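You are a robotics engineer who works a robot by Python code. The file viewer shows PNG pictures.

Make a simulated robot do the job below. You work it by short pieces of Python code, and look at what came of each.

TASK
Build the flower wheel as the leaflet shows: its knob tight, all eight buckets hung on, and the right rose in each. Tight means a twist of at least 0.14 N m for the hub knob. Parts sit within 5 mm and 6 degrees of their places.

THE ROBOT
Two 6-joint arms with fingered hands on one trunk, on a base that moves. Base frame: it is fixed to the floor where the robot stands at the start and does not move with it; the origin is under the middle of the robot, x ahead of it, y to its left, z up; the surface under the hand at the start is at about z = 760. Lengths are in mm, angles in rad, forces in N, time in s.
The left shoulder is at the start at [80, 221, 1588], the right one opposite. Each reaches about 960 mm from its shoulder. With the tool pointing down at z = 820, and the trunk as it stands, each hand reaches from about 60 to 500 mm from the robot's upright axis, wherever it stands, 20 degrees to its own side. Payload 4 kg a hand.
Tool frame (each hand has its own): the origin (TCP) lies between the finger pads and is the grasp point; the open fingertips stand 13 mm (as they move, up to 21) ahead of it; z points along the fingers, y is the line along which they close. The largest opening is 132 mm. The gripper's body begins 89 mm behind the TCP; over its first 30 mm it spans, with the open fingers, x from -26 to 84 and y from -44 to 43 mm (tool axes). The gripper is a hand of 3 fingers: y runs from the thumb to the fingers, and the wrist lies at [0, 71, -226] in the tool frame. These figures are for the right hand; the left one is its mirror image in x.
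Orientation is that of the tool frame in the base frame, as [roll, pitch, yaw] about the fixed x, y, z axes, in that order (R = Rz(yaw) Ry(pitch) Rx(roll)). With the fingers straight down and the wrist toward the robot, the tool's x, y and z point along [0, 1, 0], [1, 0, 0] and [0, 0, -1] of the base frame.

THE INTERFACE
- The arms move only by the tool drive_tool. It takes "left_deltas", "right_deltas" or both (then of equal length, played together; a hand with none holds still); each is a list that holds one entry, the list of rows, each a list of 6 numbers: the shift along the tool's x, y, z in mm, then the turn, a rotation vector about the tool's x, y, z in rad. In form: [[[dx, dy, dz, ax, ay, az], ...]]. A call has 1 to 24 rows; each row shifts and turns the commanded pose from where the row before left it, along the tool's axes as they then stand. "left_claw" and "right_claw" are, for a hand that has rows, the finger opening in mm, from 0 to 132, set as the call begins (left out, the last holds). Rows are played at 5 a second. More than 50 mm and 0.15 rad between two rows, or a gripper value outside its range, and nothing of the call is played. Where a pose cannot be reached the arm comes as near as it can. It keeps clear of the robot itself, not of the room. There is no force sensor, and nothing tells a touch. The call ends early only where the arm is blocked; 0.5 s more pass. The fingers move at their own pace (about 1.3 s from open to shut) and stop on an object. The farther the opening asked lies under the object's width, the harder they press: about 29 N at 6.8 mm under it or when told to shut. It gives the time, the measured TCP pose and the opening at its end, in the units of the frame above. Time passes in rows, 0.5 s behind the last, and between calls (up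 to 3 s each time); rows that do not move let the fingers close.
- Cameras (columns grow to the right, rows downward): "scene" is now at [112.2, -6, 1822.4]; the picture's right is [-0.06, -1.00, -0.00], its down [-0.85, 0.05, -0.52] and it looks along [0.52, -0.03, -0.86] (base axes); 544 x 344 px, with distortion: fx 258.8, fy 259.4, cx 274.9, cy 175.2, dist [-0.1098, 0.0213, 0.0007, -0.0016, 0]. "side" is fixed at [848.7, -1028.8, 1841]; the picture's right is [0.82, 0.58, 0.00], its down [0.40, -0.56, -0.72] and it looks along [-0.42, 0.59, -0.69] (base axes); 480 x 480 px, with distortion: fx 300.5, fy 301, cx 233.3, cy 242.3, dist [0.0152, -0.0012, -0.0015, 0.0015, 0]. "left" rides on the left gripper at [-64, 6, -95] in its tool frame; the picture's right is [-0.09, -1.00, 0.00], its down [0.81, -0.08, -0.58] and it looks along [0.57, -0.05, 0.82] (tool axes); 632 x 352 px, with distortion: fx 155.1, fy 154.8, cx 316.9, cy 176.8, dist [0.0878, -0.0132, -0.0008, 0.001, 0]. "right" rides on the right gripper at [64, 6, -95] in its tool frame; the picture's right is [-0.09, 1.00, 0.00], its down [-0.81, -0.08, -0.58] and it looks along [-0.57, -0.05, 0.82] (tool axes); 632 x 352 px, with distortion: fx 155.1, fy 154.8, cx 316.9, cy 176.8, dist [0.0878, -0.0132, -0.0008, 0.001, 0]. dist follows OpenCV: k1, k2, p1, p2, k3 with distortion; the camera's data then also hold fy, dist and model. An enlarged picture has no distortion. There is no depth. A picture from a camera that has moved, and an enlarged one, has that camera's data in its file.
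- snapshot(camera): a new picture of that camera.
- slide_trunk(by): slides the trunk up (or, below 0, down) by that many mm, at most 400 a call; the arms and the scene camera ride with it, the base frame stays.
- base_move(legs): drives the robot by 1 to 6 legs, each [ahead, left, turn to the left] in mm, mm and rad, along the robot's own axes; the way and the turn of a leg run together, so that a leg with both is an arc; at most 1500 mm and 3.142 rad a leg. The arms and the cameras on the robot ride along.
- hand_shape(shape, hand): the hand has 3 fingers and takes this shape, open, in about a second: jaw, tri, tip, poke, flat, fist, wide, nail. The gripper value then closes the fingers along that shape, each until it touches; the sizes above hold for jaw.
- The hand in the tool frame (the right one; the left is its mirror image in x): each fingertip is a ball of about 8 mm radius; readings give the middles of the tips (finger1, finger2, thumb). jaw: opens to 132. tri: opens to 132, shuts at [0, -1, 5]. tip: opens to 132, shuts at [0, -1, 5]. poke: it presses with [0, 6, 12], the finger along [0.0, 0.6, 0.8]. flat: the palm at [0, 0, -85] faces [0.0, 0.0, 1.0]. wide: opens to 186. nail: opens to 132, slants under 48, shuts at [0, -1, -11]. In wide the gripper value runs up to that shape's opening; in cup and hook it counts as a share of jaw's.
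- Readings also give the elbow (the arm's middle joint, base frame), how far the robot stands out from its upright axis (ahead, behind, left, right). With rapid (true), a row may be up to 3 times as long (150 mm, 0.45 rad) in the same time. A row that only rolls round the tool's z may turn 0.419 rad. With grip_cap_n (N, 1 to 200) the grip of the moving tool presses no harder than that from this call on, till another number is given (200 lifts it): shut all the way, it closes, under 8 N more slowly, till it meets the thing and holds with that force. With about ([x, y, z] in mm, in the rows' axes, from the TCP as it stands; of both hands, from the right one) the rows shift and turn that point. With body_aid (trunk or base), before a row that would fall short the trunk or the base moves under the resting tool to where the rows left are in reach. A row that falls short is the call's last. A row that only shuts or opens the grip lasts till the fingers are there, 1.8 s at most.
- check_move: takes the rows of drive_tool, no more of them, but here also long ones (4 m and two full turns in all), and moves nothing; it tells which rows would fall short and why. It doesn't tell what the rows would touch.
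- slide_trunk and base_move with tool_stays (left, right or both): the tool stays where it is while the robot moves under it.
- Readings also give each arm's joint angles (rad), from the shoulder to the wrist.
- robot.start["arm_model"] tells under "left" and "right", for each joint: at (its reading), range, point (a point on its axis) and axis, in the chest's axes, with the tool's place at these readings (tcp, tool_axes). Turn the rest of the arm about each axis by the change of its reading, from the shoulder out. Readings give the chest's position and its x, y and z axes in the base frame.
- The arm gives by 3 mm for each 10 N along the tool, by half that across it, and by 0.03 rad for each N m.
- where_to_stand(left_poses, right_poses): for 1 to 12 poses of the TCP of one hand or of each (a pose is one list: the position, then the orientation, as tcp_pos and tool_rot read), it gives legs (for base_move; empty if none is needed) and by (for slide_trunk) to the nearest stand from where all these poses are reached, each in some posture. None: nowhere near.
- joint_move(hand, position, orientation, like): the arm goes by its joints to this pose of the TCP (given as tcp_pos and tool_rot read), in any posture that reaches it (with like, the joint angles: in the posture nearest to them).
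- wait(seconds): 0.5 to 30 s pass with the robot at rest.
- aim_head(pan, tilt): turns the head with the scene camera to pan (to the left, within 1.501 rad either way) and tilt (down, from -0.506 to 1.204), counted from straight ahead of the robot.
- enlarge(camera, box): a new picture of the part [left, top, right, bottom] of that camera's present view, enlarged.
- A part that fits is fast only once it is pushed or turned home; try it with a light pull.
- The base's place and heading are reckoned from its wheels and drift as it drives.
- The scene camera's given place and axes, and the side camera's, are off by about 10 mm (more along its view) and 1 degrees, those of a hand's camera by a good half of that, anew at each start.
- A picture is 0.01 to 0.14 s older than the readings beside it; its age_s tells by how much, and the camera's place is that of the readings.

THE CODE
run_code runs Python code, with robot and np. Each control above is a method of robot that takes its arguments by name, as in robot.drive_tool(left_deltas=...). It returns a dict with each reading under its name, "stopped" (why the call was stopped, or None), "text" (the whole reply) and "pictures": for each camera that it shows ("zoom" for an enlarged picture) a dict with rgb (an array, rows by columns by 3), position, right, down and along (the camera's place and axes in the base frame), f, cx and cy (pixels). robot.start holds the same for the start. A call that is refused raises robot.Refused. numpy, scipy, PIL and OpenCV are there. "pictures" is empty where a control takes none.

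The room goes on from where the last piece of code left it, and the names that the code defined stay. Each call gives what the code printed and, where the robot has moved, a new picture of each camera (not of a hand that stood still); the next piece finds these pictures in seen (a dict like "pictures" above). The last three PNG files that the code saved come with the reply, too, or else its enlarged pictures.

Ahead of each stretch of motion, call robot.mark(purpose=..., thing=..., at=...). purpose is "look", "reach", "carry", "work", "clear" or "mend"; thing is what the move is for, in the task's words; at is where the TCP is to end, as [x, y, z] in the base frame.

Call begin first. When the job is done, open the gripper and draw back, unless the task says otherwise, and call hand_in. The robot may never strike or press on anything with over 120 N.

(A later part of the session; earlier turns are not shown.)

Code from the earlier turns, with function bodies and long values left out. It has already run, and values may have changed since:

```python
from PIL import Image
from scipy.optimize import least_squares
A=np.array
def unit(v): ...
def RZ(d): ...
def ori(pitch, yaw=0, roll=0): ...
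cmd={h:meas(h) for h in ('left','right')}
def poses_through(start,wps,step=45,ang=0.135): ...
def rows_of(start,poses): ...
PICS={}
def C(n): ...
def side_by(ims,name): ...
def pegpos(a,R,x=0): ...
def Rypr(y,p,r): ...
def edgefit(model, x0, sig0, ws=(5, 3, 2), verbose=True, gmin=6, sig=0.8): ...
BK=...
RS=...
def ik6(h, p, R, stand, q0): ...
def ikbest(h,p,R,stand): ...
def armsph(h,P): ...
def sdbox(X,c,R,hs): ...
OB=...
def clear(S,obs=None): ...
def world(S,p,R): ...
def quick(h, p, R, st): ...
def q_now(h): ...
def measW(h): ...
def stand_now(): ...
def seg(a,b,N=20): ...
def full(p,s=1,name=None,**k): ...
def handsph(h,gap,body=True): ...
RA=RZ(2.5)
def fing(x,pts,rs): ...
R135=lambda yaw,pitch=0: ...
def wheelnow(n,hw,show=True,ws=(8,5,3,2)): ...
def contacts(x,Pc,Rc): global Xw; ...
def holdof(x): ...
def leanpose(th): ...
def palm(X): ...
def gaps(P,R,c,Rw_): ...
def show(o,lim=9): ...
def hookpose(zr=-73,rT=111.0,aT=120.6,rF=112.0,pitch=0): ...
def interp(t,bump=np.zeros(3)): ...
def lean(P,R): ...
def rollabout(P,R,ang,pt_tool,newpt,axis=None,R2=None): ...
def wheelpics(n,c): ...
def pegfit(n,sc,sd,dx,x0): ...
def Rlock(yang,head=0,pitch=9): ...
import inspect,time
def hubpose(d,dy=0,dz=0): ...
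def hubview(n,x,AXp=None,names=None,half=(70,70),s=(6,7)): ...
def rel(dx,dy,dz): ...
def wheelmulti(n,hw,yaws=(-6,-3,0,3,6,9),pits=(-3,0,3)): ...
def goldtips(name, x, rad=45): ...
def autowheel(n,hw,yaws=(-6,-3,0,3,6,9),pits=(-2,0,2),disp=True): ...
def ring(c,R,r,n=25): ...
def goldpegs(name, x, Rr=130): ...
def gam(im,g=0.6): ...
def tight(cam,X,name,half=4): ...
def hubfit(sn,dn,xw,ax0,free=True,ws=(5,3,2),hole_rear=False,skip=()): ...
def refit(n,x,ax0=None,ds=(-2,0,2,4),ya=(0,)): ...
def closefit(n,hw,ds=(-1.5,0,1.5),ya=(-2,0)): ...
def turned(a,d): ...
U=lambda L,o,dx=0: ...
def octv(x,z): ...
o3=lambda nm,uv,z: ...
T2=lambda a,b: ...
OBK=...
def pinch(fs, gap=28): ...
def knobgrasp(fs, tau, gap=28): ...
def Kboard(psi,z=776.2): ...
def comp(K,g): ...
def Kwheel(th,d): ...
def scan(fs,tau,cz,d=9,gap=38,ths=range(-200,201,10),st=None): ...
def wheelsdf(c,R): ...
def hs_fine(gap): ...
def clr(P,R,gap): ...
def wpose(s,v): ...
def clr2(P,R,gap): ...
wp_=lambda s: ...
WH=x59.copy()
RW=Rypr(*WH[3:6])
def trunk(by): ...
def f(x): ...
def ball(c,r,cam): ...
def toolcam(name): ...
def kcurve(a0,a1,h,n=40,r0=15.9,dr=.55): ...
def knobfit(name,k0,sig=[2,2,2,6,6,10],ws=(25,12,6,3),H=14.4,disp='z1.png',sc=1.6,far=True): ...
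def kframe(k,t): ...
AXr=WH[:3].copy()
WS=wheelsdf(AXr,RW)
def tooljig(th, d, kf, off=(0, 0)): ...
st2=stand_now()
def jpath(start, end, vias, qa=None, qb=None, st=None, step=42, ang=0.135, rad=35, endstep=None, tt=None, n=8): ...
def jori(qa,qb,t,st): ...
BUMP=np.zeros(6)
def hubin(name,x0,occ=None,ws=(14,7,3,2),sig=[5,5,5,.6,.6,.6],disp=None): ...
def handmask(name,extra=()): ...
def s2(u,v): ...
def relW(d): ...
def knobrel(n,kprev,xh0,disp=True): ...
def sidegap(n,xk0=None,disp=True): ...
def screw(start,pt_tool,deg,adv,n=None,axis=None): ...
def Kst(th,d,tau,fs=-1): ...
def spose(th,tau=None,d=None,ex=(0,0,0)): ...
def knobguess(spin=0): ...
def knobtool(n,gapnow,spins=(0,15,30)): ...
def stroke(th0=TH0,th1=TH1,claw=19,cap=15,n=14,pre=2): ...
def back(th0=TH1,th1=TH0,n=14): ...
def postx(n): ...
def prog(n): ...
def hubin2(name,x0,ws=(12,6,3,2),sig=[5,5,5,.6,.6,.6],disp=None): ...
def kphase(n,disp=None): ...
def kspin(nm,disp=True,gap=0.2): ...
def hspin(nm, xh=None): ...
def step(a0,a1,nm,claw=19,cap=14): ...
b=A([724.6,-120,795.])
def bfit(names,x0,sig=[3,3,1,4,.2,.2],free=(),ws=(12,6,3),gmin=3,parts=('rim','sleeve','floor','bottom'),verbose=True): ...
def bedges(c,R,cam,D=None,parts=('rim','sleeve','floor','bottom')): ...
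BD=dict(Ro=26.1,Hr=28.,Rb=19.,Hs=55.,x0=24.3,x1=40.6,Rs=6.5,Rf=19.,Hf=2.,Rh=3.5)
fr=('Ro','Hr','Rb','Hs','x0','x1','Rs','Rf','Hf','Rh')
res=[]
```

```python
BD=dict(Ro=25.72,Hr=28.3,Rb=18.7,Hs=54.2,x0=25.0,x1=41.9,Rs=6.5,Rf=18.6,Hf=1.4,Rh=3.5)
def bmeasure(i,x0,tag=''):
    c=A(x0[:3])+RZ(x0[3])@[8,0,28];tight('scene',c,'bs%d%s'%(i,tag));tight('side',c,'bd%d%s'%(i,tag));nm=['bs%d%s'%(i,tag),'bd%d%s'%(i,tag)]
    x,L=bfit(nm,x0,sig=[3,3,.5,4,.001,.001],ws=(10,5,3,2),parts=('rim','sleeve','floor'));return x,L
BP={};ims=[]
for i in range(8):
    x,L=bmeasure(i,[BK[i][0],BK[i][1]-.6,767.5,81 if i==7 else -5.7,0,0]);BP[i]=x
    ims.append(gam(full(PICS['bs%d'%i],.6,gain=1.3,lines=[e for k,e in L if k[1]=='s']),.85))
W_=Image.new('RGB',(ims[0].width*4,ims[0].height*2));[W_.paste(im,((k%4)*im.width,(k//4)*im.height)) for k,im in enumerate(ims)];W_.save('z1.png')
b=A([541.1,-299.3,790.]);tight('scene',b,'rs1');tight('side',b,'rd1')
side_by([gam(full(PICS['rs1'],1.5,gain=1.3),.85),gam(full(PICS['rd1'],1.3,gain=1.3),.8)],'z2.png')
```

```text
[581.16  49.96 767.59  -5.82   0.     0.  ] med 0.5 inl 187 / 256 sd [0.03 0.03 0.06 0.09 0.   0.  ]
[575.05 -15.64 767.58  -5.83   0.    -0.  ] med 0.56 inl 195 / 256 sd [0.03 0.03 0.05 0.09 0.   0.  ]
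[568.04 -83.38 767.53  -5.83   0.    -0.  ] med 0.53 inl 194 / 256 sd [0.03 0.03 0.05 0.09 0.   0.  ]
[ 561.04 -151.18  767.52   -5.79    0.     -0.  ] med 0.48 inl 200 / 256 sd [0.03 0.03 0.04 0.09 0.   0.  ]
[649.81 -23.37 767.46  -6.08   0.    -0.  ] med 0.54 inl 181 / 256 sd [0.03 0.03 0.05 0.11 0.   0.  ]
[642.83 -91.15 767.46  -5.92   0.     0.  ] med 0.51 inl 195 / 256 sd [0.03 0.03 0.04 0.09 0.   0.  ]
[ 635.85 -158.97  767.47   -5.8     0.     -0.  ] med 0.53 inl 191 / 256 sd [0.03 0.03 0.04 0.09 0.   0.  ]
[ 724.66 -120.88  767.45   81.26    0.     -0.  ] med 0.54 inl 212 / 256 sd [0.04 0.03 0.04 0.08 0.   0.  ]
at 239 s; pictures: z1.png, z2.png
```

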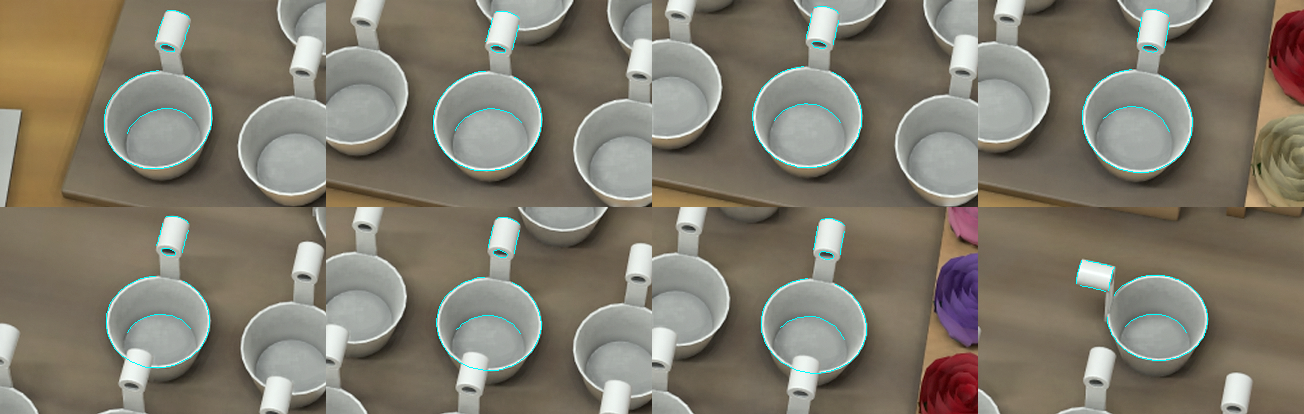

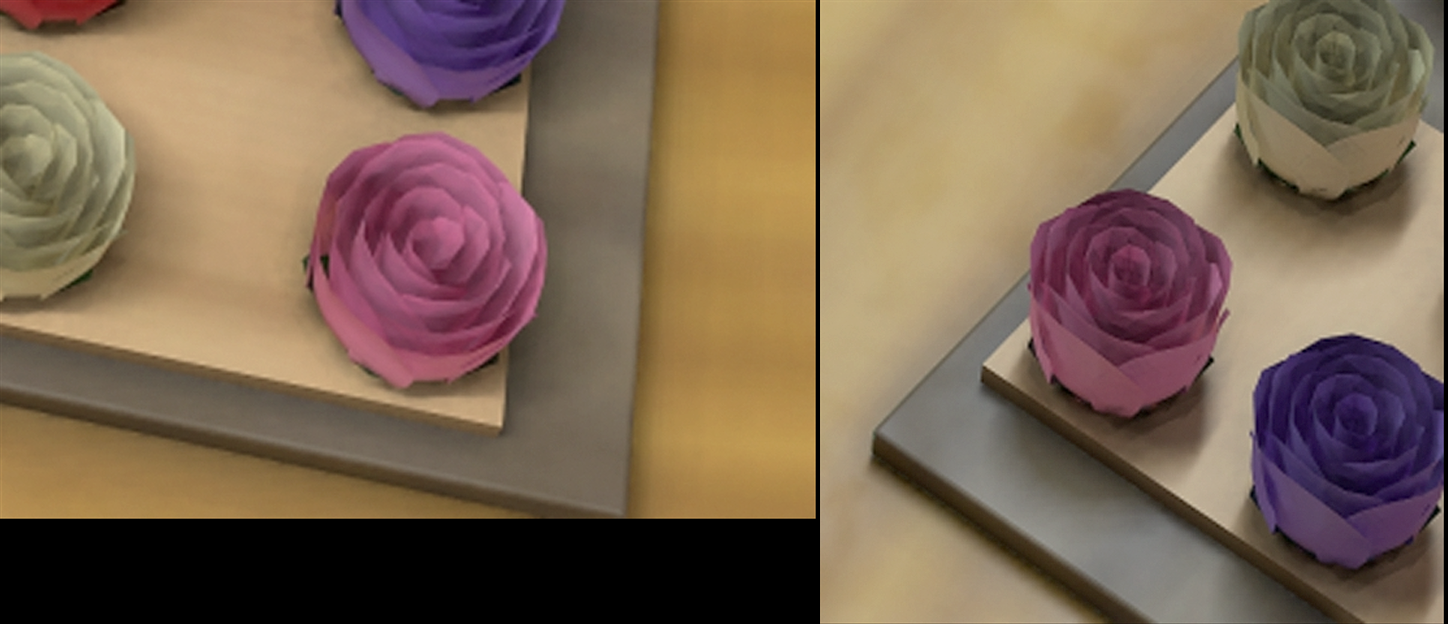

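```python
def bucketsdf(c,R):
    def f(X):
        Y=(X-c)@R;r=np.hypot(Y[:,0],Y[:,1]);z=np.clip(Y[:,2],0,28.3);d=np.c_[(r-(19.2+6.5*z/28.3))*.97,np.abs(Y[:,2]-14.15)-14.15]
        o=np.linalg.norm(np.maximum(d,0),axis=1)+np.minimum(d.max(1),0)
        o=np.minimum(o,sdbox(Y,A([26,0,33.]),np.eye(3),A([1.2,5,17])))
        d=np.c_[np.hypot(Y[:,1],Y[:,2]-54.2)-6.5,np.abs(Y[:,0]-33.5)-8.5]
        return np.minimum(o,np.linalg.norm(np.maximum(d,0),axis=1)+np.minimum(d.max(1),0))
    return f
def bpose(x): return A(x[:3],float),Rypr(*x[3:6])
def hangpose(a,back=0):
    R=RZ(WH[3]);return AXr+RW@pegpos(a,130,-3-back)-R@[BD['x1'],0,BD['Hs']],R
def bgrasp(p,dl,h=17.5,roll=90):
    # tool pose in the bucket frame: the three tips about the wall at height h
    R=ori(p,dl,roll);best=None
    def res(v):
        P=A([v[0],v[1],0.]);g=v[2];T=A([[-12,g/2+8.3,5],[12,g/2+8.3,5],[0,-g/2-8.8,4]])@R.T;T=T+P+[0,0,h-T[2,2]]
        return (np.hypot(T[:,0],T[:,1])-(19.2+6.5*np.minimum(T[:,2]+1.8,28.3)/28.3)-7.8)
    v=least_squares(res,[0,0,44]).x;t=A([0,-v[2]/2-8.8,4])@R.T
    return (A([v[0],v[1],h-t[2]]),R),v[2]
ROS=lambda idx:(lambda X:np.min([np.maximum(np.hypot(X[:,0]-RS[i][0],X[:,1]-RS[i][1])-21,X[:,2]-804) for i in idx],0) if len(idx) else np.full(len(X),999.))
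PLATE=lambda X:np.minimum(X[:,2]-764.7+1e3*((X[:,1]<200)|(X[:,0]<660)),sdbox(X,A([824.7,342.7,795.]),RA,A([17,25,33.])))
def mins(fs): return (lambda X:np.min([f(X) for f in fs],0)) if fs else (lambda X:np.full(len(X),999.))
def evalb(i,a,p,dl,rest,hung,cz,roll=90,open_=9):
    st=(st2[0],st2[1],cz,st2[3]);g,gap=bgrasp(p,dl,roll=roll);H=handsph('left',gap+open_);o={}
    P,R=comp(bpose(BP[i]),g);q,e,Pj=ikbest('left',P,R,st)
    if e>.3: return None
    oth=mins([bucketsdf(*bpose(BP[j])) for j in rest if j!=i]);S=np.vstack([armsph('left',Pj),world(H,P,R)])
    o.update(clear(S,{'oth':oth,'ros':ROS(range(8)),'lf0':OB['leaflet'],'lfs':OB['leafstand'],'rack':OBK['rack']}));o['ext0']=np.linalg.norm(Pj[4]-Pj[1]);o['q0']=q
    for back,tag in((0,''),(30,'b')):
        P,R=comp(hangpose(a,back),g);q,e,Pj=ikbest('left',P,R,st)
        if e>.3: return None
        S=np.vstack([armsph('left',Pj),world(H,P,R)])
        o.update(clear(S,{'lf'+tag:OB['leaflet'],'wh'+tag:WSK,'hung'+tag:mins([bucketsdf(*hangpose(b)) for b in hung])}));o['ext'+tag]=np.linalg.norm(Pj[4]-Pj[1]);o['q'+tag]=q
    return o
WSK=lambda X:np.minimum(WS(X),sdbox(X,AXr+RW@[-18,0,0],RW,A([9,16.5,16.5])))
t0=time.time()
for a in(-67.5,-112.5,-22.5,-157.5,22.5,157.5,67.5,112.5):
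    out=[]
    for p in(45,55,65,75):
        for dl in(-20,0,25):
            o=evalb(3,a,p,dl,[3],[],1483)
            out.append('%d/%d:'%(p,dl)+('--' if o is None else 'lf%.0f e%.0f q5 %.1f'%(min(o['lf'],o['lfb']),o['ext'],min(o['q'][4],o['qb'][4]))))
    print(a,' | '.join(out))
print(time.time()-t0)
```

```text
-67.5 45/-20:lf-42 e663 q5 -0.3 | 45/0:lf-48 e657 q5 -0.6 | 45/25:lf-37 e677 q5 -1.1 | 55/-20:lf-38 e658 q5 -0.5 | 55/0:lf-35 e658 q5 -0.8 | 55/25:lf-16 e679 q5 -1.2 | 65/-20:lf-13 e663 q5 -0.7 | 65/0:lf-5 e667 q5 -0.9 | 65/25:lf9 e690 q5 -1.3 | 75/-20:lf12 e675 q5 -0.8 | 75/0:lf18 e685 q5 -1.1 | 75/25:lf24 e709 q5 -1.3
-112.5 45/-20:lf-45 e698 q5 -0.3 | 45/0:lf-44 e685 q5 -0.4 | 45/25:lf-31 e696 q5 -0.9 | 55/-20:lf-31 e693 q5 -0.4 | 55/0:lf-29 e685 q5 -0.6 | 55/25:lf-7 e699 q5 -1.0 | 65/-20:lf-4 e696 q5 -0.6 | 65/0:lf5 e695 q5 -0.8 | 65/25:lf20 e712 q5 -1.1 | 75/-20:lf24 e706 q5 -0.7 | 75/0:lf29 e712 q5 -0.9 | 75/25:--
-22.5 45/-20:lf-7 e594 q5 -0.6 | 45/0:lf-6 e595 q5 -0.9 | 45/25:lf14 e623 q5 -1.3 | 55/-20:lf18 e594 q5 -0.8 | 55/0:lf20 e598 q5 -1.0 | 55/25:lf34 e627 q5 -1.4 | 65/-20:lf37 e602 q5 -1.0 | 65/0:lf41 e611 q5 -1.2 | 65/25:lf44 e639 q5 -1.5 | 75/-20:lf49 e619 q5 -1.1 | 75/0:lf49 e632 q5 -1.3 | 75/25:lf50 e660 q5 -1.6
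-157.5 45/-20:lf-2 e686 q5 -0.5 | 45/0:lf-0 e666 q5 -0.5 | 45/25:lf10 e671 q5 -0.9 | 55/-20:lf28 e682 q5 -0.6 | 55/0:lf28 e670 q5 -0.7 | 55/25:lf41 e679 q5 -1.0 | 65/-20:lf52 e686 q5 -0.7 | 65/0:lf56 e681 q5 -0.8 | 65/25:lf57 e695 q5 -1.1 | 75/-20:lf69 e696 q5 -0.8 | 75/0:lf69 e700 q5 -1.0 | 75/25:lf82 e719 q5 -1.2
22.5 45/-20:lf56 e529 q5 -0.9 | 45/0:lf49 e530 q5 -1.1 | 45/25:lf61 e562 q5 -1.5 | 55/-20:lf66 e533 q5 -1.1 | 55/0:lf60 e539 q5 -1.3 | 55/25:lf70 e570 q5 -1.6 | 65/-20:lf82 e546 q5 -1.2 | 65/0:lf77 e556 q5 -1.4 | 65/25:lf86 e587 q5 -1.7 | 75/-20:lf93 e567 q5 -1.4 | 75/0:lf90 e582 q5 -1.6 | 75/25:lf90 e612 q5 -1.8
157.5 45/-20:lf64 e631 q5 -0.8 | 45/0:lf58 e609 q5 -0.8 | 45/25:lf69 e614 q5 -1.1 | 55/-20:lf74 e631 q5 -0.9 | 55/0:lf68 e617 q5 -1.0 | 55/25:lf78 e627 q5 -1.2 | 65/-20:lf89 e638 q5 -1.0 | 65/0:lf84 e633 q5 -1.1 | 65/25:lf93 e647 q5 -1.4 | 75/-20:lf108 e651 q5 -1.1 | 75/0:lf103 e655 q5 -1.2 | 75/25:lf111 e675 q5 -1.5
67.5 45/-20:lf92 e513 q5 -1.0 | 45/0:lf87 e506 q5 -1.2 | 45/25:lf95 e531 q5 -1.5 | 55/-20:lf110 e519 q5 -1.2 | 55/0:lf106 e518 q5 -1.3 | 55/25:lf104 e545 q5 -1.6 | 65/-20:lf116 e534 q5 -1.3 | 65/0:lf112 e539 q5 -1.5 | 65/25:lf110 e567 q5 -1.7 | 75/-20:lf118 e555 q5 -1.5 | 75/0:lf116 e567 q5 -1.6 | 75/25:lf117 e596 q5 -1.9
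112.5 45/-20:lf94 e558 q5 -1.0 | 45/0:lf89 e541 q5 -1.0 | 45/25:lf98 e555 q5 -1.3 | 55/-20:lf113 e563 q5 -1.1 | 55/0:lf109 e553 q5 -1.2 | 55/25:lf108 e570 q5 -1.5 | 65/-20:lf123 e574 q5 -1.3 | 65/0:lf119 e573 q5 -1.4 | 65/25:lf116 e593 q5 -1.6 | 75/-20:lf126 e592 q5 -1.4 | 75/0:lf124 e600 q5 -1.5 | 75/25:lf128 e623 q5 -1.7
2.3076364994049072
at 239 s; pictures: none, as the robot has not moved
```

```python
def pickeval(i,p,dl,rest,cz=1483,roll=90,open_=9,h=17.5):
    st=(st2[0],st2[1],cz,st2[3]);g,gap=bgrasp(p,dl,h,roll);H=handsph('left',gap+open_)
    P,R=comp(bpose(BP[i]),g);q,e,Pj=ikbest('left',P,R,st)
    oth=mins([bucketsdf(*bpose(BP[j])) for j in rest if j!=i]);S=np.vstack([armsph('left',Pj),world(H,P,R)]+[world(H[:48],P-d*R[:,2],R) for d in(10,20,30)])
    o=clear(S,{'oth':oth,'ros':ROS(range(8)),'lf':OB['leaflet'],'lfs':OB['leafstand'],'rack':OBK['rack']})
    own=clear(world(H,P,R),{'own':bucketsdf(*bpose(BP[i]))})
    return 'o%.0f r%.0f lf%.0f own%.1f e%.0f%s'%(o['oth'],o['ros'],min(o['lf'],o['lfs'],o['rack']),own['own'],np.linalg.norm(Pj[4]-Pj[1]),'' if e<.3 else ' X%.0f'%e)
for i,rest in((3,range(8)),(0,range(8)),(6,range(8)),(4,range(8)),(2,[0,1,2,4,5,6,7]),(1,[0,1,4,5,6,7]),(0,[0,4,5,6,7]),(6,[4,5,6,7]),(5,[4,5,7]),(4,[4,7])):
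    print(i,list(rest))
    for p in(76,62):print('   ',p,' | '.join('%d: '%dl+pickeval(i,p,dl,rest) for dl in(-15,0,12,25)))
for p in(76,62,50):print(7,p,' | '.join('%d: '%dl+pickeval(7,p,dl,[7]) for dl in(-65,-50,-35,-20)))
print(bgrasp(76,10)[1],bgrasp(60,10)[1])
```

```text
3 [0, 1, 2, 3, 4, 5, 6, 7]
    76 -15: o-6 r-1 lf215 own3.6 e616 | 0: o-7 r1 lf212 own3.6 e631 | 12: o-5 r-4 lf212 own3.6 e643 | 25: o1 r-3 lf211 own3.6 e656
    62 -15: o-7 r0 lf206 own3.4 e604 | 0: o-8 r0 lf207 own3.4 e622 | 12: o-5 r-5 lf211 own3.4 e638 | 25: o2 r-6 lf210 own3.4 e656
0 [0, 1, 2, 3, 4, 5, 6, 7]
    76 -15: o-7 r161 lf25 own3.6 e571 | 0: o-6 r154 lf42 own3.6 e581 | 12: o-8 r154 lf47 own3.6 e591 | 25: o-8 r153 lf52 own3.6 e603
    62 -15: o-6 r191 lf18 own3.4 e563 | 0: o-6 r158 lf29 own3.4 e571 | 12: o-11 r134 lf39 own3.4 e582 | 25: o-12 r134 lf48 own3.4 e596
6 [0, 1, 2, 3, 4, 5, 6, 7]
    76 -15: o-6 r5 lf148 own3.6 e658 | 0: o-7 r-0 lf153 own3.6 e674 | 12: o-5 r-0 lf146 own3.6 e687 | 25: o1 r5 lf138 own3.6 e701
    62 -15: o-7 r3 lf146 own3.4 e641 | 0: o-8 r-2 lf152 own3.4 e659 | 12: o-5 r-4 lf145 own3.4 e676 | 25: o2 r-1 lf137 own3.4 e696
4 [0, 1, 2, 3, 4, 5, 6, 7]
    76 -15: o-6 r131 lf120 own3.6 e623 | 0: o-4 r125 lf137 own3.6 e636 | 12: o-8 r123 lf139 own3.6 e648 | 25: o-8 r116 lf132 own3.6 e661
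    62 -15: o-5 r129 lf110 own3.4 e608 | 0: o-5 r116 lf124 own3.4 e621 | 12: o-9 r109 lf133 own3.4 e634 | 25: o-10 r101 lf131 own3.4 e651
2 [0, 1, 2, 4, 5, 6, 7]
    76 -15: o-6 r65 lf153 own3.6 e594 | 0: o-7 r63 lf152 own3.6 e607 | 12: o-5 r59 lf151 own3.6 e619 | 25: o1 r55 lf153 own3.6 e632
    62 -15: o-7 r68 lf140 own3.4 e583 | 0: o-8 r63 lf145 own3.4 e598 | 12: o-5 r59 lf148 own3.4 e612 | 25: o2 r49 lf155 own3.4 e629
1 [0, 1, 4, 5, 6, 7]
    76 -15: o-7 r133 lf87 own3.6 e579 | 0: o-9 r126 lf97 own3.6 e591 | 12: o-7 r125 lf97 own3.6 e601 | 25: o-1 r117 lf96 own3.6 e614
    62 -15: o-8 r134 lf76 own3.4 e569 | 0: o-9 r124 lf88 own3.4 e581 | 12: o-7 r114 lf91 own3.4 e593 | 25: o-0 r109 lf95 own3.4 e609
0 [0, 4, 5, 6, 7]
    76 -15: o43 r161 lf25 own3.6 e571 | 0: o34 r154 lf42 own3.6 e581 | 12: o29 r154 lf47 own3.6 e591 | 25: o24 r153 lf52 own3.6 e603
    62 -15: o42 r191 lf18 own3.4 e563 | 0: o35 r158 lf29 own3.4 e571 | 12: o30 r134 lf39 own3.4 e582 | 25: o26 r134 lf48 own3.4 e596
6 [4, 5, 6, 7]
    76 -15: o-6 r5 lf148 own3.6 e658 | 0: o-7 r-0 lf153 own3.6 e674 | 12: o-5 r-0 lf146 own3.6 e687 | 25: o1 r5 lf138 own3.6 e701
    62 -15: o-7 r3 lf146 own3.4 e641 | 0: o-8 r-2 lf152 own3.4 e659 | 12: o-5 r-4 lf145 own3.4 e676 | 25: o2 r-1 lf137 own3.4 e696
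5 [4, 5, 7]
    76 -15: o-6 r66 lf148 own3.6 e637 | 0: o-7 r64 lf145 own3.6 e651 | 12: o-5 r58 lf139 own3.6 e664 | 25: o1 r57 lf132 own3.6 e678
    62 -15: o-7 r68 lf146 own3.4 e621 | 0: o-8 r63 lf144 own3.4 e637 | 12: o-5 r56 lf138 own3.4 e652 | 25: o2 r48 lf132 own3.4 e671
4 [4, 7]
    76 -15: o61 r131 lf120 own3.6 e623 | 0: o53 r125 lf137 own3.6 e636 | 12: o47 r123 lf139 own3.6 e648 | 25: o44 r116 lf132 own3.6 e661
    62 -15: o61 r129 lf110 own3.4 e608 | 0: o54 r116 lf124 own3.4 e621 | 12: o50 r109 lf133 own3.4 e634 | 25: o45 r101 lf131 own3.4 e651
7 76 -65: o935 r36 lf49 own2.0 e721 X17 | -50: o935 r36 lf43 own3.6 e721 X34 | -35: o935 r40 lf39 own3.6 e721 X47 | -20: o935 r48 lf36 own3.6 e721 X60
7 62 -65: o935 r34 lf49 own1.1 e719 X6 | -50: o935 r25 lf43 own3.4 e721 X28 | -35: o935 r25 lf39 own3.4 e721 X48 | -20: o935 r25 lf37 own3.4 e721 X70
7 50 -65: o935 r27 lf48 own0.2 e721 X7 | -50: o935 r11 lf42 own3.2 e721 X33 | -35: o935 r1 lf39 own3.2 e721 X63 | -20: o935 r1 lf38 own3.2 e721 X91
43.20405915585185 43.31542287316545
at 239 s; pictures: none, as the robot has not moved
```

```python
for i,rest in((3,range(8)),(2,[0,1,2,4,5,6,7]),(6,[4,5,6,7]),(5,[4,5,7])):
    print(i,list(rest))
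    for p in(84,74,60):print('   ',p,' | '.join('%d: '%dl+pickeval(i,p,dl,rest,open_=8) for dl in(-48,-40,-33,33,40)))
for a in(-67.5,-112.5):
  for cz in(1440,1483,1520):
    out=[]
    for p in(74,80,86):
        for dl in(-45,-36,35):
            o=evalb(2,a,p,dl,[2],[],cz)
            out.append('%d/%d:'%(p,dl)+('--' if o is None else 'lf%.0f w%.0f e%.0f'%(min(o['lf'],o['lfb']),o['wh'],o['ext'])))
    print(a,cz,' | '.join(out))
```

```text
3 [0, 1, 2, 3, 4, 5, 6, 7]
    84 -48: o12 r12 lf191 own3.2 e605 | -40: o8 r6 lf198 own3.2 e610 | -33: o4 r3 lf205 own3.2 e616 | 33: o5 r2 lf207 own3.2 e668 | 40: o10 r6 lf202 own3.2 e672
    74 -48: o7 r14 lf178 own3.1 e588 | -40: o3 r9 lf186 own3.1 e593 | -33: o2 r5 lf194 own3.1 e598 | 33: o7 r-1 lf208 own3.1 e663 | 40: o11 r2 lf205 own3.1 e670
    60 -48: o-2 r13 lf166 own2.9 e581 | -40: o-2 r10 lf174 own2.9 e584 | -33: o-0 r8 lf184 own2.9 e588 | 33: o7 r-6 lf207 own2.9 e669 | 40: o11 r-3 lf204 own2.9 e679
2 [0, 1, 2, 4, 5, 6, 7]
    84 -48: o12 r76 lf126 own3.2 e585 | -40: o8 r71 lf131 own3.2 e589 | -33: o4 r68 lf138 own3.2 e594 | 33: o5 r61 lf155 own3.2 e646 | 40: o10 r62 lf157 own3.2 e650
    74 -48: o6 r79 lf113 own3.1 e571 | -40: o3 r75 lf120 own3.1 e574 | -33: o2 r72 lf128 own3.1 e578 | 33: o6 r53 lf157 own3.1 e638 | 40: o11 r53 lf161 own3.1 e645
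    60 -48: o-2 r80 lf102 own2.9 e568 | -40: o-2 r78 lf109 own2.9 e569 | -33: o-1 r74 lf117 own2.9 e571 | 33: o7 r45 lf161 own2.9 e642 | 40: o11 r43 lf166 own2.9 e651
6 [4, 5, 6, 7]
    84 -48: o12 r6 lf126 own3.2 e647 | -40: o8 r4 lf131 own3.2 e653 | -33: o4 r3 lf136 own3.2 e659 | 33: o5 r4 lf134 own3.2 e716 | 40: o10 r3 lf130 own3.2 e721
    74 -48: o6 r9 lf128 own3.1 e629 | -40: o3 r6 lf133 own3.1 e634 | -33: o2 r4 lf137 own3.1 e638 | 33: o7 r4 lf134 own3.1 e708 | 40: o11 r2 lf131 own3.1 e716
    60 -48: o-2 r12 lf130 own2.9 e618 | -40: o-2 r8 lf133 own2.9 e620 | -33: o-0 r6 lf136 own2.9 e624 | 33: o7 r2 lf133 own2.9 e709 | 40: o11 r0 lf130 own2.9 e720
5 [4, 5, 7]
    84 -48: o12 r74 lf126 own3.2 e629 | -40: o8 r70 lf131 own3.2 e634 | -33: o4 r67 lf135 own3.2 e639 | 33: o5 r62 lf127 own3.2 e695 | 40: o10 r62 lf124 own3.2 e701
    74 -48: o6 r77 lf128 own3.1 e613 | -40: o3 r74 lf133 own3.1 e616 | -33: o2 r72 lf137 own3.1 e620 | 33: o6 r47 lf129 own3.1 e685 | 40: o11 r47 lf126 own3.1 e693
    60 -48: o-2 r80 lf109 own2.9 e606 | -40: o-2 r76 lf125 own2.9 e606 | -33: o-0 r74 lf136 own2.9 e608 | 33: o7 r39 lf129 own2.9 e683 | 40: o11 r28 lf126 own2.9 e694
-67.5 1440 74/-45:lf-5 w1 e650 | 74/-36:lf-5 w8 e647 | 74/35:lf2 w-8 e694 | 80/-45:lf-0 w-2 e654 | 80/-36:lf0 w1 e654 | 80/35:-- | 86/-45:lf2 w-4 e660 | 86/-36:lf4 w-3 e664 | 86/35:--
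-67.5 1483 74/-45:lf9 w1 e676 | 74/-36:lf9 w8 e673 | 74/35:lf31 w-8 e718 | 80/-45:lf17 w-2 e680 | 80/-36:lf17 w1 e680 | 80/35:-- | 86/-45:lf23 w-4 e686 | 86/-36:lf24 w-3 e689 | 86/35:--
-67.5 1520 74/-45:lf17 w1 e700 | 74/-36:lf17 w8 e698 | 74/35:-- | 80/-45:lf30 w-2 e703 | 80/-36:lf32 w1 e704 | 80/35:-- | 86/-45:lf41 w-4 e709 | 86/-36:lf44 w-3 e712 | 86/35:--
-112.5 1440 74/-45:lf5 w2 e687 | 74/-36:lf4 w10 e683 | 74/35:lf19 w1 e717 | 80/-45:lf12 w-2 e689 | 80/-36:lf11 w5 e687 | 80/35:-- | 86/-45:lf10 w-7 e693 | 86/-36:lf10 w1 e694 | 86/35:--
-112.5 1483 74/-45:lf21 w2 e712 | 74/-36:lf20 w10 e708 | 74/35:-- | 80/-45:lf32 w-2 e714 | 80/-36:lf32 w5 e712 | 80/35:-- | 86/-45:lf37 w-7 e717 | 86/-36:lf37 w1 e719 | 86/35:--
-112.5 1520 74/-45:-- | 74/-36:-- | 74/35:-- | 80/-45:-- | 80/-36:-- | 80/35:-- | 86/-45:-- | 86/-36:-- | 86/35:--
at 239 s; pictures: none, as the robot has not moved
```

```python
from functools import lru_cache
_bg={}
def bg(p,dl,roll,h=17.5):
    k=(p,dl,roll,h)
    if k not in _bg: _bg[k]=bgrasp(p,dl,h,roll)
    return _bg[k]
def evalb(i,a,p,dl,rest,hung,cz,roll=90,open_=8,h=17.5,czp=None):
    st=(st2[0],st2[1],cz,st2[3]);g,gap=bg(p,dl,roll,h);H=handsph('left',gap+open_);o={}
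    stp=(st2[0],st2[1],czp or cz,st2[3]);P,R=comp(bpose(BP[i]),g)
    if quick('left',P,R,stp)[0]>714: return None
    q,e,Pj=ikbest('left',P,R,stp)
    if e>.3: return None
    oth=mins([bucketsdf(*bpose(BP[j])) for j in rest if j!=i]);S=np.vstack([armsph('left',Pj),world(H,P,R)]+[world(H[:48],P-d*unit(R[:,2]+[0,0,-1]),R) for d in(10,20,30)])
    o.update(clear(S,{'oth':oth,'ros':ROS(range(8)),'lf0':OB['leaflet'],'lfs':OB['leafstand'],'rack':OBK['rack']}));o['ext0']=np.linalg.norm(Pj[4]-Pj[1]);o['q0']=q
    o['strap']=float((sdbox((world(H,P,R)[:,:3]-bpose(BP[i])[0])@bpose(BP[i])[1],A([30,0,39.]),np.eye(3),A([5,6,22]))-H[:,3]).min())
    for back,tag in((0,''),(30,'b')):
        P,R=comp(hangpose(a,back),g)
        if quick('left',P,R,st)[0]>714: return None
        q,e,Pj=ikbest('left',P,R,st)
        if e>.3: return None
        S=np.vstack([armsph('left',Pj),world(H,P,R)])
        o.update(clear(S,{'lf'+tag:OB['leaflet'],'wh'+tag:WSK,'hung'+tag:mins([bucketsdf(*hangpose(b)) for b in hung])}));o['ext'+tag]=np.linalg.norm(Pj[4]-Pj[1]);o['q'+tag]=q
    o['score']=min(o['oth']/5,o['ros']/4,o['strap']/4,min(o['lf'],o['lfb'],o['lf0'],o['lfs'],o['rack'])/15,min(o['wh'],o['whb'])/6,min(o['hung'],o['hungb'])/8,(2.0+min(o['q0'][4],o['q'][4],o['qb'][4]))/.08,-max(o['q0'][4],o['q'][4])/.2)
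    return o
def fmt(o): return ' '.join('%s %.0f'%(k,o[k]) for k in('oth','ros','strap','lf','lfb','lf0','wh','hung','ext0','ext'))+' q0 %s q %s'%(o['q0'].round(1),o['q'].round(1))
def search(i,a,rest,hung,ps_,dls,czs=(1483,),rolls=(90,),top=3):
    r=[]
    for cz in czs:
        for p in ps_:
            for dl in dls:
                for ro in rolls:
                    o=evalb(i,a,p,dl,rest,hung,cz,ro)
                    if o: r.append((o['score'],p,dl,ro,cz,o))
    r.sort(key=lambda t:-t[0])
    for t in r[:top]: print('B%d->%s'%(i,a),'s %.2f'%t[0],t[1:5],fmt(t[5]))
    return r
allb=list(range(8))
for i in(3,6):
  for a in(-67.5,-112.5): search(i,a,allb,[],(70,73,76,79,82),(-42,-38,-34,28,32),(1465,1483,1500),(84,90,96))
```

```text
B3->-67.5 s 0.85 (76, -34, 96, 1500) oth 5 ros 8 strap 12 lf 29 lfb 13 lf0 190 wh 5 hung 935 ext0 611 ext 685 q0 [-0.4 -0.   1.3 -0.8 -1.1 -1.3] q [ 0.7  0.5  0.8 -0.3 -0.6 -2.4]
B3->-67.5 s 0.69 (76, -38, 90, 1483) oth 3 ros 7 strap 12 lf 24 lfb 12 lf0 190 wh 4 hung 935 ext0 597 ext 676 q0 [-0.3 -0.   1.4 -0.7 -1.2 -1.3] q [ 0.7  0.4  0.9 -0.3 -0.7 -2.4]
B3->-67.5 s 0.69 (76, -38, 90, 1500) oth 3 ros 7 strap 12 lf 33 lfb 17 lf0 190 wh 4 hung 935 ext0 611 ext 686 q0 [-0.3 -0.   1.3 -0.8 -1.2 -1.3] q [ 0.7  0.5  0.8 -0.3 -0.6 -2.3]
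B3->-112.5 s 0.88 (76, -34, 96, 1465) oth 5 ros 8 strap 12 lf 26 lfb 14 lf0 190 wh 5 hung 935 ext0 583 ext 697 q0 [-0.4 -0.   1.5 -0.8 -1.2 -1.4] q [ 0.9  0.6  0.7 -0.1 -0.6 -2.7]
B3->-112.5 s 0.88 (76, -34, 96, 1483) oth 5 ros 8 strap 12 lf 40 lfb 20 lf0 190 wh 5 hung 935 ext0 598 ext 708 q0 [-0.4 -0.   1.4 -0.8 -1.2 -1.3] q [ 0.9  0.6  0.6 -0.1 -0.5 -2.6]
B3->-112.5 s 0.83 (82, -34, 90, 1465) oth 4 ros 4 strap 15 lf 36 lfb 24 lf0 201 wh 6 hung 935 ext0 597 ext 704 q0 [-0.4  0.   1.4 -0.7 -1.4 -1.4] q [ 0.9  0.6  0.7 -0.4 -0.6 -2.4]
B6->-67.5 s 1.14 (70, 28, 84, 1483) oth 7 ros 5 strap 5 lf 42 lfb 20 lf0 226 wh 7 hung 935 ext0 701 ext 705 q0 [-0.3  0.5  0.7 -0.5 -1.7 -0.2] q [ 0.6  0.6  0.6 -0.8 -1.3 -0.8]
B6->-67.5 s 1.07 (70, 32, 90, 1483) oth 6 ros 4 strap 6 lf 41 lfb 19 lf0 231 wh 9 hung 935 ext0 706 ext 707 q0 [-0.3  0.5  0.6 -0.5 -1.7 -0.2] q [ 0.6  0.6  0.6 -0.8 -1.3 -0.8]
B6->-67.5 s 0.74 (70, 28, 90, 1483) oth 4 ros 3 strap 8 lf 34 lfb 17 lf0 228 wh 12 hung 935 ext0 701 ext 702 q0 [-0.3  0.5  0.7 -0.6 -1.7 -0.3] q [ 0.6  0.6  0.7 -0.8 -1.3 -0.9]
B6->-112.5 s 0.74 (70, 28, 90, 1465) oth 4 ros 3 strap 8 lf 46 lfb 18 lf0 222 wh 6 hung 935 ext0 689 ext 714 q0 [-0.3  0.4  0.8 -0.6 -1.8 -0.3] q [ 0.7  0.7  0.5 -0.8 -1.1 -1. ]
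B6->-112.5 s 0.74 (82, -34, 90, 1465) oth 4 ros 3 strap 15 lf 36 lfb 24 lf0 193 wh 6 hung 935 ext0 641 ext 704 q0 [-0.3  0.2  1.2 -0.7 -1.3 -1.4] q [ 0.9  0.6  0.7 -0.4 -0.6 -2.4]
B6->-112.5 s 0.72 (79, -38, 90, 1465) oth 5 ros 4 strap 13 lf 32 lfb 21 lf0 191 wh 4 hung 935 ext0 631 ext 701 q0 [-0.3  0.2  1.2 -0.7 -1.2 -1.5] q [ 0.9  0.6  0.7 -0.2 -0.6 -2.6]
at 239 s; pictures: none, as the robot has not moved
```

```python
seq=[(3,-112.5),(6,-67.5),(2,-157.5),(5,-22.5),(1,157.5),(4,22.5),(0,112.5),(7,67.5)]
rest=list(range(8));hung=[];PLAN={}
for k,(i,a) in enumerate(seq):
    if k==0: r=search(i,a,rest,hung,(74,76,78,80),(-38,-36,-34,-32),(1483,),(90,93,96,99),2)
    elif k==1: r=search(i,a,rest,hung,(66,68,70,72),(26,28,30,32),(1483,),(81,84,87,90),2)
    elif i==7: r=search(i,a,rest,hung,(50,58,66),(-60,-50,-40,-30),(1483,),(90,-90),3)
    else: r=search(i,a,rest,hung,(58,64,70),(0,15,30,36),(1483,),(84,90),3)
    PLAN[k]=(i,a)+r[0][1:4] if r else None;rest.remove(i);hung.append(a)
```

```text
B3->-112.5 s 0.91 (78, -32, 96, 1483) oth 5 ros 7 strap 13 lf 43 lfb 25 lf0 194 wh 5 hung 935 ext0 602 ext 709 q0 [-0.4  0.   1.4 -0.8 -1.2 -1.3] q [ 0.9  0.6  0.6 -0.2 -0.5 -2.5]
B3->-112.5 s 0.90 (80, -32, 93, 1483) oth 4 ros 5 strap 14 lf 48 lfb 30 lf0 199 wh 6 hung 935 ext0 607 ext 711 q0 [-0.4  0.   1.4 -0.7 -1.3 -1.3] q [ 0.9  0.7  0.5 -0.3 -0.5 -2.4]
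B6->-67.5 s 1.17 (68, 28, 84, 1483) oth 7 ros 5 strap 5 lf 35 lfb 18 lf0 228 wh 8 hung 34 ext0 700 ext 701 q0 [-0.3  0.5  0.7 -0.5 -1.7 -0.2] q [ 0.6  0.6  0.7 -0.8 -1.3 -0.8]
B6->-67.5 s 1.16 (68, 26, 81, 1483) oth 7 ros 5 strap 5 lf 35 lfb 19 lf0 225 wh 7 hung 34 ext0 697 ext 700 q0 [-0.3  0.5  0.7 -0.5 -1.7 -0.2] q [ 0.6  0.6  0.7 -0.8 -1.3 -0.8]
B2->-157.5 s 0.83 (70, 30, 90, 1483) oth 5 ros 53 strap 7 lf 98 lfb 71 lf0 156 wh 5 hung 35 ext0 634 ext 711 q0 [-0.3  0.1  1.2 -0.6 -1.8 -0.4] q [ 0.9  0.8  0.5 -0.8 -1.2 -1.1]
B2->-157.5 s 0.76 (64, 30, 90, 1483) oth 5 ros 50 strap 7 lf 73 lfb 56 lf0 157 wh 5 hung 35 ext0 635 ext 698 q0 [-0.3  0.1  1.2 -0.7 -1.8 -0.3] q [ 0.8  0.7  0.7 -0.8 -1.1 -1.1]
B2->-157.5 s 0.70 (58, 30, 90, 1483) oth 5 ros 48 strap 7 lf 55 lfb 47 lf0 158 wh 4 hung 34 ext0 639 ext 688 q0 [-0.4  0.1  1.2 -0.7 -1.8 -0.2] q [ 0.8  0.6  0.8 -0.9 -1.1 -1. ]
B5->-22.5 s 1.09 (70, 30, 84, 1483) oth 8 ros 43 strap 4 lf 58 lfb 49 lf0 185 wh 18 hung 53 ext0 679 ext 659 q0 [-0.2  0.4  0.9 -0.6 -1.7 -0.3] q [ 0.5  0.5  1.1 -0.7 -1.6 -0.9]
B5->-22.5 s 1.06 (58, 30, 90, 1483) oth 5 ros 43 strap 7 lf 41 lfb 43 lf0 194 wh 21 hung 50 ext0 680 ext 637 q0 [-0.3  0.3  0.9 -0.7 -1.7 -0.2] q [ 0.4  0.4  1.2 -0.9 -1.5 -0.8]
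B5->-22.5 s 1.05 (64, 30, 84, 1483) oth 8 ros 40 strap 4 lf 49 lfb 46 lf0 192 wh 17 hung 53 ext0 677 ext 647 q0 [-0.2  0.3  0.9 -0.6 -1.7 -0.2] q [ 0.4  0.4  1.1 -0.8 -1.6 -0.8]
B1->157.5 s 0.71 (58, 36, 90, 1483) oth 7 ros 93 strap 4 lf 96 lfb 92 lf0 101 wh 4 hung 49 ext0 626 ext 645 q0 [-0.2  0.   1.3 -0.7 -1.8 -0.2] q [ 0.8  0.6  1.1 -0.8 -1.4 -1.2]
B1->157.5 s 0.66 (58, 30, 84, 1483) oth 5 ros 102 strap 4 lf 98 lfb 92 lf0 98 wh 4 hung 52 ext0 615 ext 642 q0 [-0.2  0.   1.3 -0.7 -1.7 -0.2] q [ 0.8  0.6  1.2 -0.7 -1.4 -1.2]
B1->157.5 s 0.63 (58, 30, 90, 1483) oth 3 ros 101 strap 7 lf 95 lfb 86 lf0 98 wh 7 hung 51 ext0 618 ext 637 q0 [-0.2 -0.   1.3 -0.8 -1.7 -0.3] q [ 0.8  0.5  1.2 -0.8 -1.3 -1.3]
B4->22.5 s 1.60 (70, 0, 90, 1483) oth 8 ros 120 strap 21 lf 90 lfb 86 lf0 131 wh 25 hung 60 ext0 627 ext 568 q0 [-0.   0.1  1.2 -0.8 -1.3 -1. ] q [ 0.5  0.4  1.5 -0.7 -1.5 -1.7]
B4->22.5 s 1.09 (70, 30, 90, 1483) oth 9 ros 106 strap 7 lf 90 lfb 90 lf0 148 wh 7 hung 54 ext0 661 ext 606 q0 [-0.1  0.3  1.  -0.7 -1.7 -0.5] q [ 0.4  0.5  1.4 -0.8 -1.8 -1.2]
B4->22.5 s 1.03 (64, 30, 90, 1483) oth 11 ros 100 strap 7 lf 87 lfb 88 lf0 146 wh 6 hung 52 ext0 659 ext 593 q0 [-0.1  0.2  1.  -0.7 -1.6 -0.4] q [ 0.4  0.4  1.4 -0.8 -1.7 -1.1]
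B0->112.5 s 2.45 (70, 15, 90, 1483) oth 144 ros 147 strap 14 lf 124 lfb 120 lf0 45 wh 15 hung 45 ext0 588 ext 597 q0 [ 0.1 -0.1  1.4 -0.8 -1.5 -0.9] q [ 0.8  0.6  1.4 -0.6 -1.5 -1.7]
B0->112.5 s 2.43 (64, 15, 90, 1483) oth 145 ros 137 strap 14 lf 116 lfb 117 lf0 43 wh 15 hung 44 ext0 585 ext 580 q0 [ 0.  -0.1  1.5 -0.8 -1.4 -0.8] q [ 0.8  0.5  1.5 -0.6 -1.5 -1.7]
B0->112.5 s 2.41 (58, 15, 90, 1483) oth 146 ros 129 strap 14 lf 112 lfb 116 lf0 41 wh 14 hung 43 ext0 586 ext 566 q0 [-0.  -0.2  1.5 -0.9 -1.4 -0.6] q [ 0.8  0.4  1.6 -0.6 -1.4 -1.6]
at 239 s; pictures: none, as the robot has not moved
```

```python
REST=list(range(8));HUNG={};ROSES=list(range(8))
def scene_obs(skipb=None,skipr=None):
    return {'leaflet':OB['leaflet'],'leafstand':OB['leafstand'],'wheel':WSK,'plate':PLATE,'post':lambda X:sdbox(X,A([824.4,342.9,890.]),RW,A([7,15,116.])),'rack':OBK['rack'],'holder':OBK['holder'],'board':lambda X:X[:,2]-767.4,
      'buckets':mins([bucketsdf(*bpose(BP[j])) for j in REST if j!=skipb]),'roses':ROS([j for j in ROSES if j!=skipr]),'hung':mins([bucketsdf(*v) for v in HUNG.values()]),'wall':OB['wall']}
def bsph(g):
    # spheres of a held bucket in the tool frame
    S=[[17*np.cos(a),17*np.sin(a),z,r] for a in np.arange(8)*np.pi/4 for z,r in((20,9),)]+[[14*np.cos(a),14*np.sin(a),6,6] for a in np.arange(8)*np.pi/4]+[[26,0,40,6],[31,0,54.2,6.5],[36,0,54.2,6.5]]
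    S=A(S,float);return np.c_[(S[:,:3]-g[0])@g[1],S[:,3]]
def chk(ps,gap,held=None,**k):
    st=stand_now();q=q_now('left');ob=scene_obs(**k);H=handsph('left',gap);m={};mh={};worst=0;ext=0;dq=0;q5=0
    for i,(p,R) in enumerate(ps):
        q1,e,Pj=ik6('left',p,R,st,q);dq=max(dq,np.abs(q1-q).max());q=q1;worst=max(worst,e);ext=max(ext,np.linalg.norm(Pj[4]-Pj[1]));q5=min(q5,q[4])
        p=A(p)+EB
        for d,S in((m,np.vstack([armsph('left',Pj),world(H,p,R)])),)+(((mh,world(held,p,R)),) if held is not None else ()):
            for kk,v in clear(S,ob).items():
                if v<d.get(kk,(1e9,))[0]: d[kk]=(round(v),i)
    f=lambda d:' '.join('%s %d@%d'%(kk,*v) for kk,v in d.items() if v[0]<40)
    print('n',len(ps),'e %.1f ext %.0f dq %.2f q5 %.2f'%(worst,ext,dq,q5),'|',f(m),'| held:',f(mh),'| q',q.round(1));return worst,m,mh
EB=A([2.5,0.8,0.])
def pickpose(i,g,up=0):
    P,R=comp(bpose(BP[i]),g);return P-up*unit(R[:,2]+[0,0,-1.])-EB,R
G,GAP=bg(78,-33,95);print(GAP)
Pp,Rp=pickpose(3,G,32);P0,R0=cmd['left']
w1=(P0+RW@[-32,0,0]-8*R0[:,2]+[0,0,6],R0)
ps=poses_through(cmd['left'],[w1],14,.1)[:-1];ps=ps+jpath(ps[-1],(Pp,Rp),[w1[0],A([720,120,985.]),A([600,-90,900.]),Pp+[0,0,25]],tt=lambda t:np.clip((t-.03)/.9,0,1))
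chk(ps,GAP+8);print(robot.check_move(left_deltas=[rows_of(cmd['left'],ps[1::2]+[ps[-1]])])['text'])
```

```text
42.95560645983891
n 29 e 0.0 ext 576 dq 0.12 q5 -1.37 | leaflet -3@13 wheel 5@0 post 31@0 board 36@28 buckets 11@28 roses 12@28 | held:  | q [-0.4 -0.   1.5 -0.7 -1.3 -1.4]
every row is in reach
left fingertips at the last pose, as now bent (base frame): [[537.0, -156.0, 812.0], [566.0, -157.0, 822.0], [572.0, -134.0, 819.0]]
at 239 s; pictures: scene, side
```

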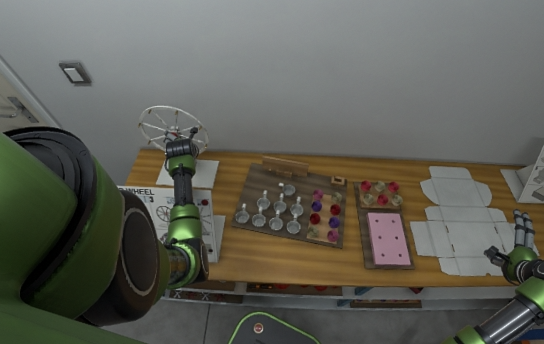

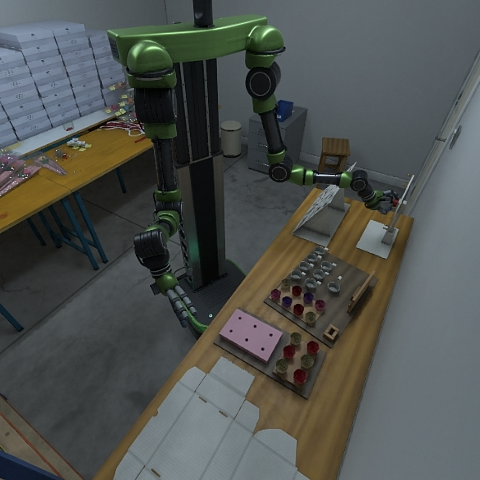

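```python
import inspect
print(cmd['left'],measW('left'),q_now('left'),BUMP,EB,BD,REST,HUNG,ROSES,stand_now())
for i in range(8): print(i,BP[i])
```

```text
(array([777.66, 340.58, 987.81]), array([[-0.75, -0.22,  0.62],
       [ 0.44,  0.54,  0.72],
       [-0.49,  0.81, -0.31]])) (array([780.24, 339.01, 986.7 ]), array([[-0.75, -0.22,  0.62],
       [ 0.43,  0.55,  0.72],
       [-0.5 ,  0.81, -0.32]])) [ 0.68  0.19  1.48  0.02 -0.96  0.85] [0. 0. 0. 0. 0. 0.] [2.5 0.8 0. ] {'Ro': 25.72, 'Hr': 28.3, 'Rb': 18.7, 'Hs': 54.2, 'x0': 25.0, 'x1': 41.9, 'Rs': 6.5, 'Rf': 18.6, 'Hf': 1.4, 'Rh': 3.5} [0, 1, 2, 3, 4, 5, 6, 7] {} [0, 1, 2, 3, 4, 5, 6, 7] (np.float64(50.696098914042906), np.float64(-113.94516498788042), np.float64(1483.9), np.float64(-19.77546758096049))
0 [581.16  49.96 767.59  -5.82   0.     0.  ]
1 [575.05 -15.64 767.58  -5.83   0.    -0.  ]
2 [568.04 -83.38 767.53  -5.83   0.    -0.  ]
3 [ 561.04 -151.18  767.52   -5.79    0.     -0.  ]
4 [649.81 -23.37 767.46  -6.08   0.    -0.  ]
5 [642.83 -91.15 767.46  -5.92   0.     0.  ]
6 [ 635.85 -158.97  767.47   -5.8     0.     -0.  ]
7 [ 724.66 -120.88  767.45   81.26    0.     -0.  ]
at 239 s; pictures: none, as the robot has not moved
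```

```python
r=robot.snapshot(camera='scene');Image.fromarray(r['pictures']['scene']['rgb']).resize((1360,860),Image.BICUBIC).save('a.png')
r=robot.snapshot(camera='side');Image.fromarray(r['pictures']['side']['rgb']).resize((1100,1100),Image.BICUBIC).save('b.png')
```

```text
at 239 s; pictures: a.png, b.png
```

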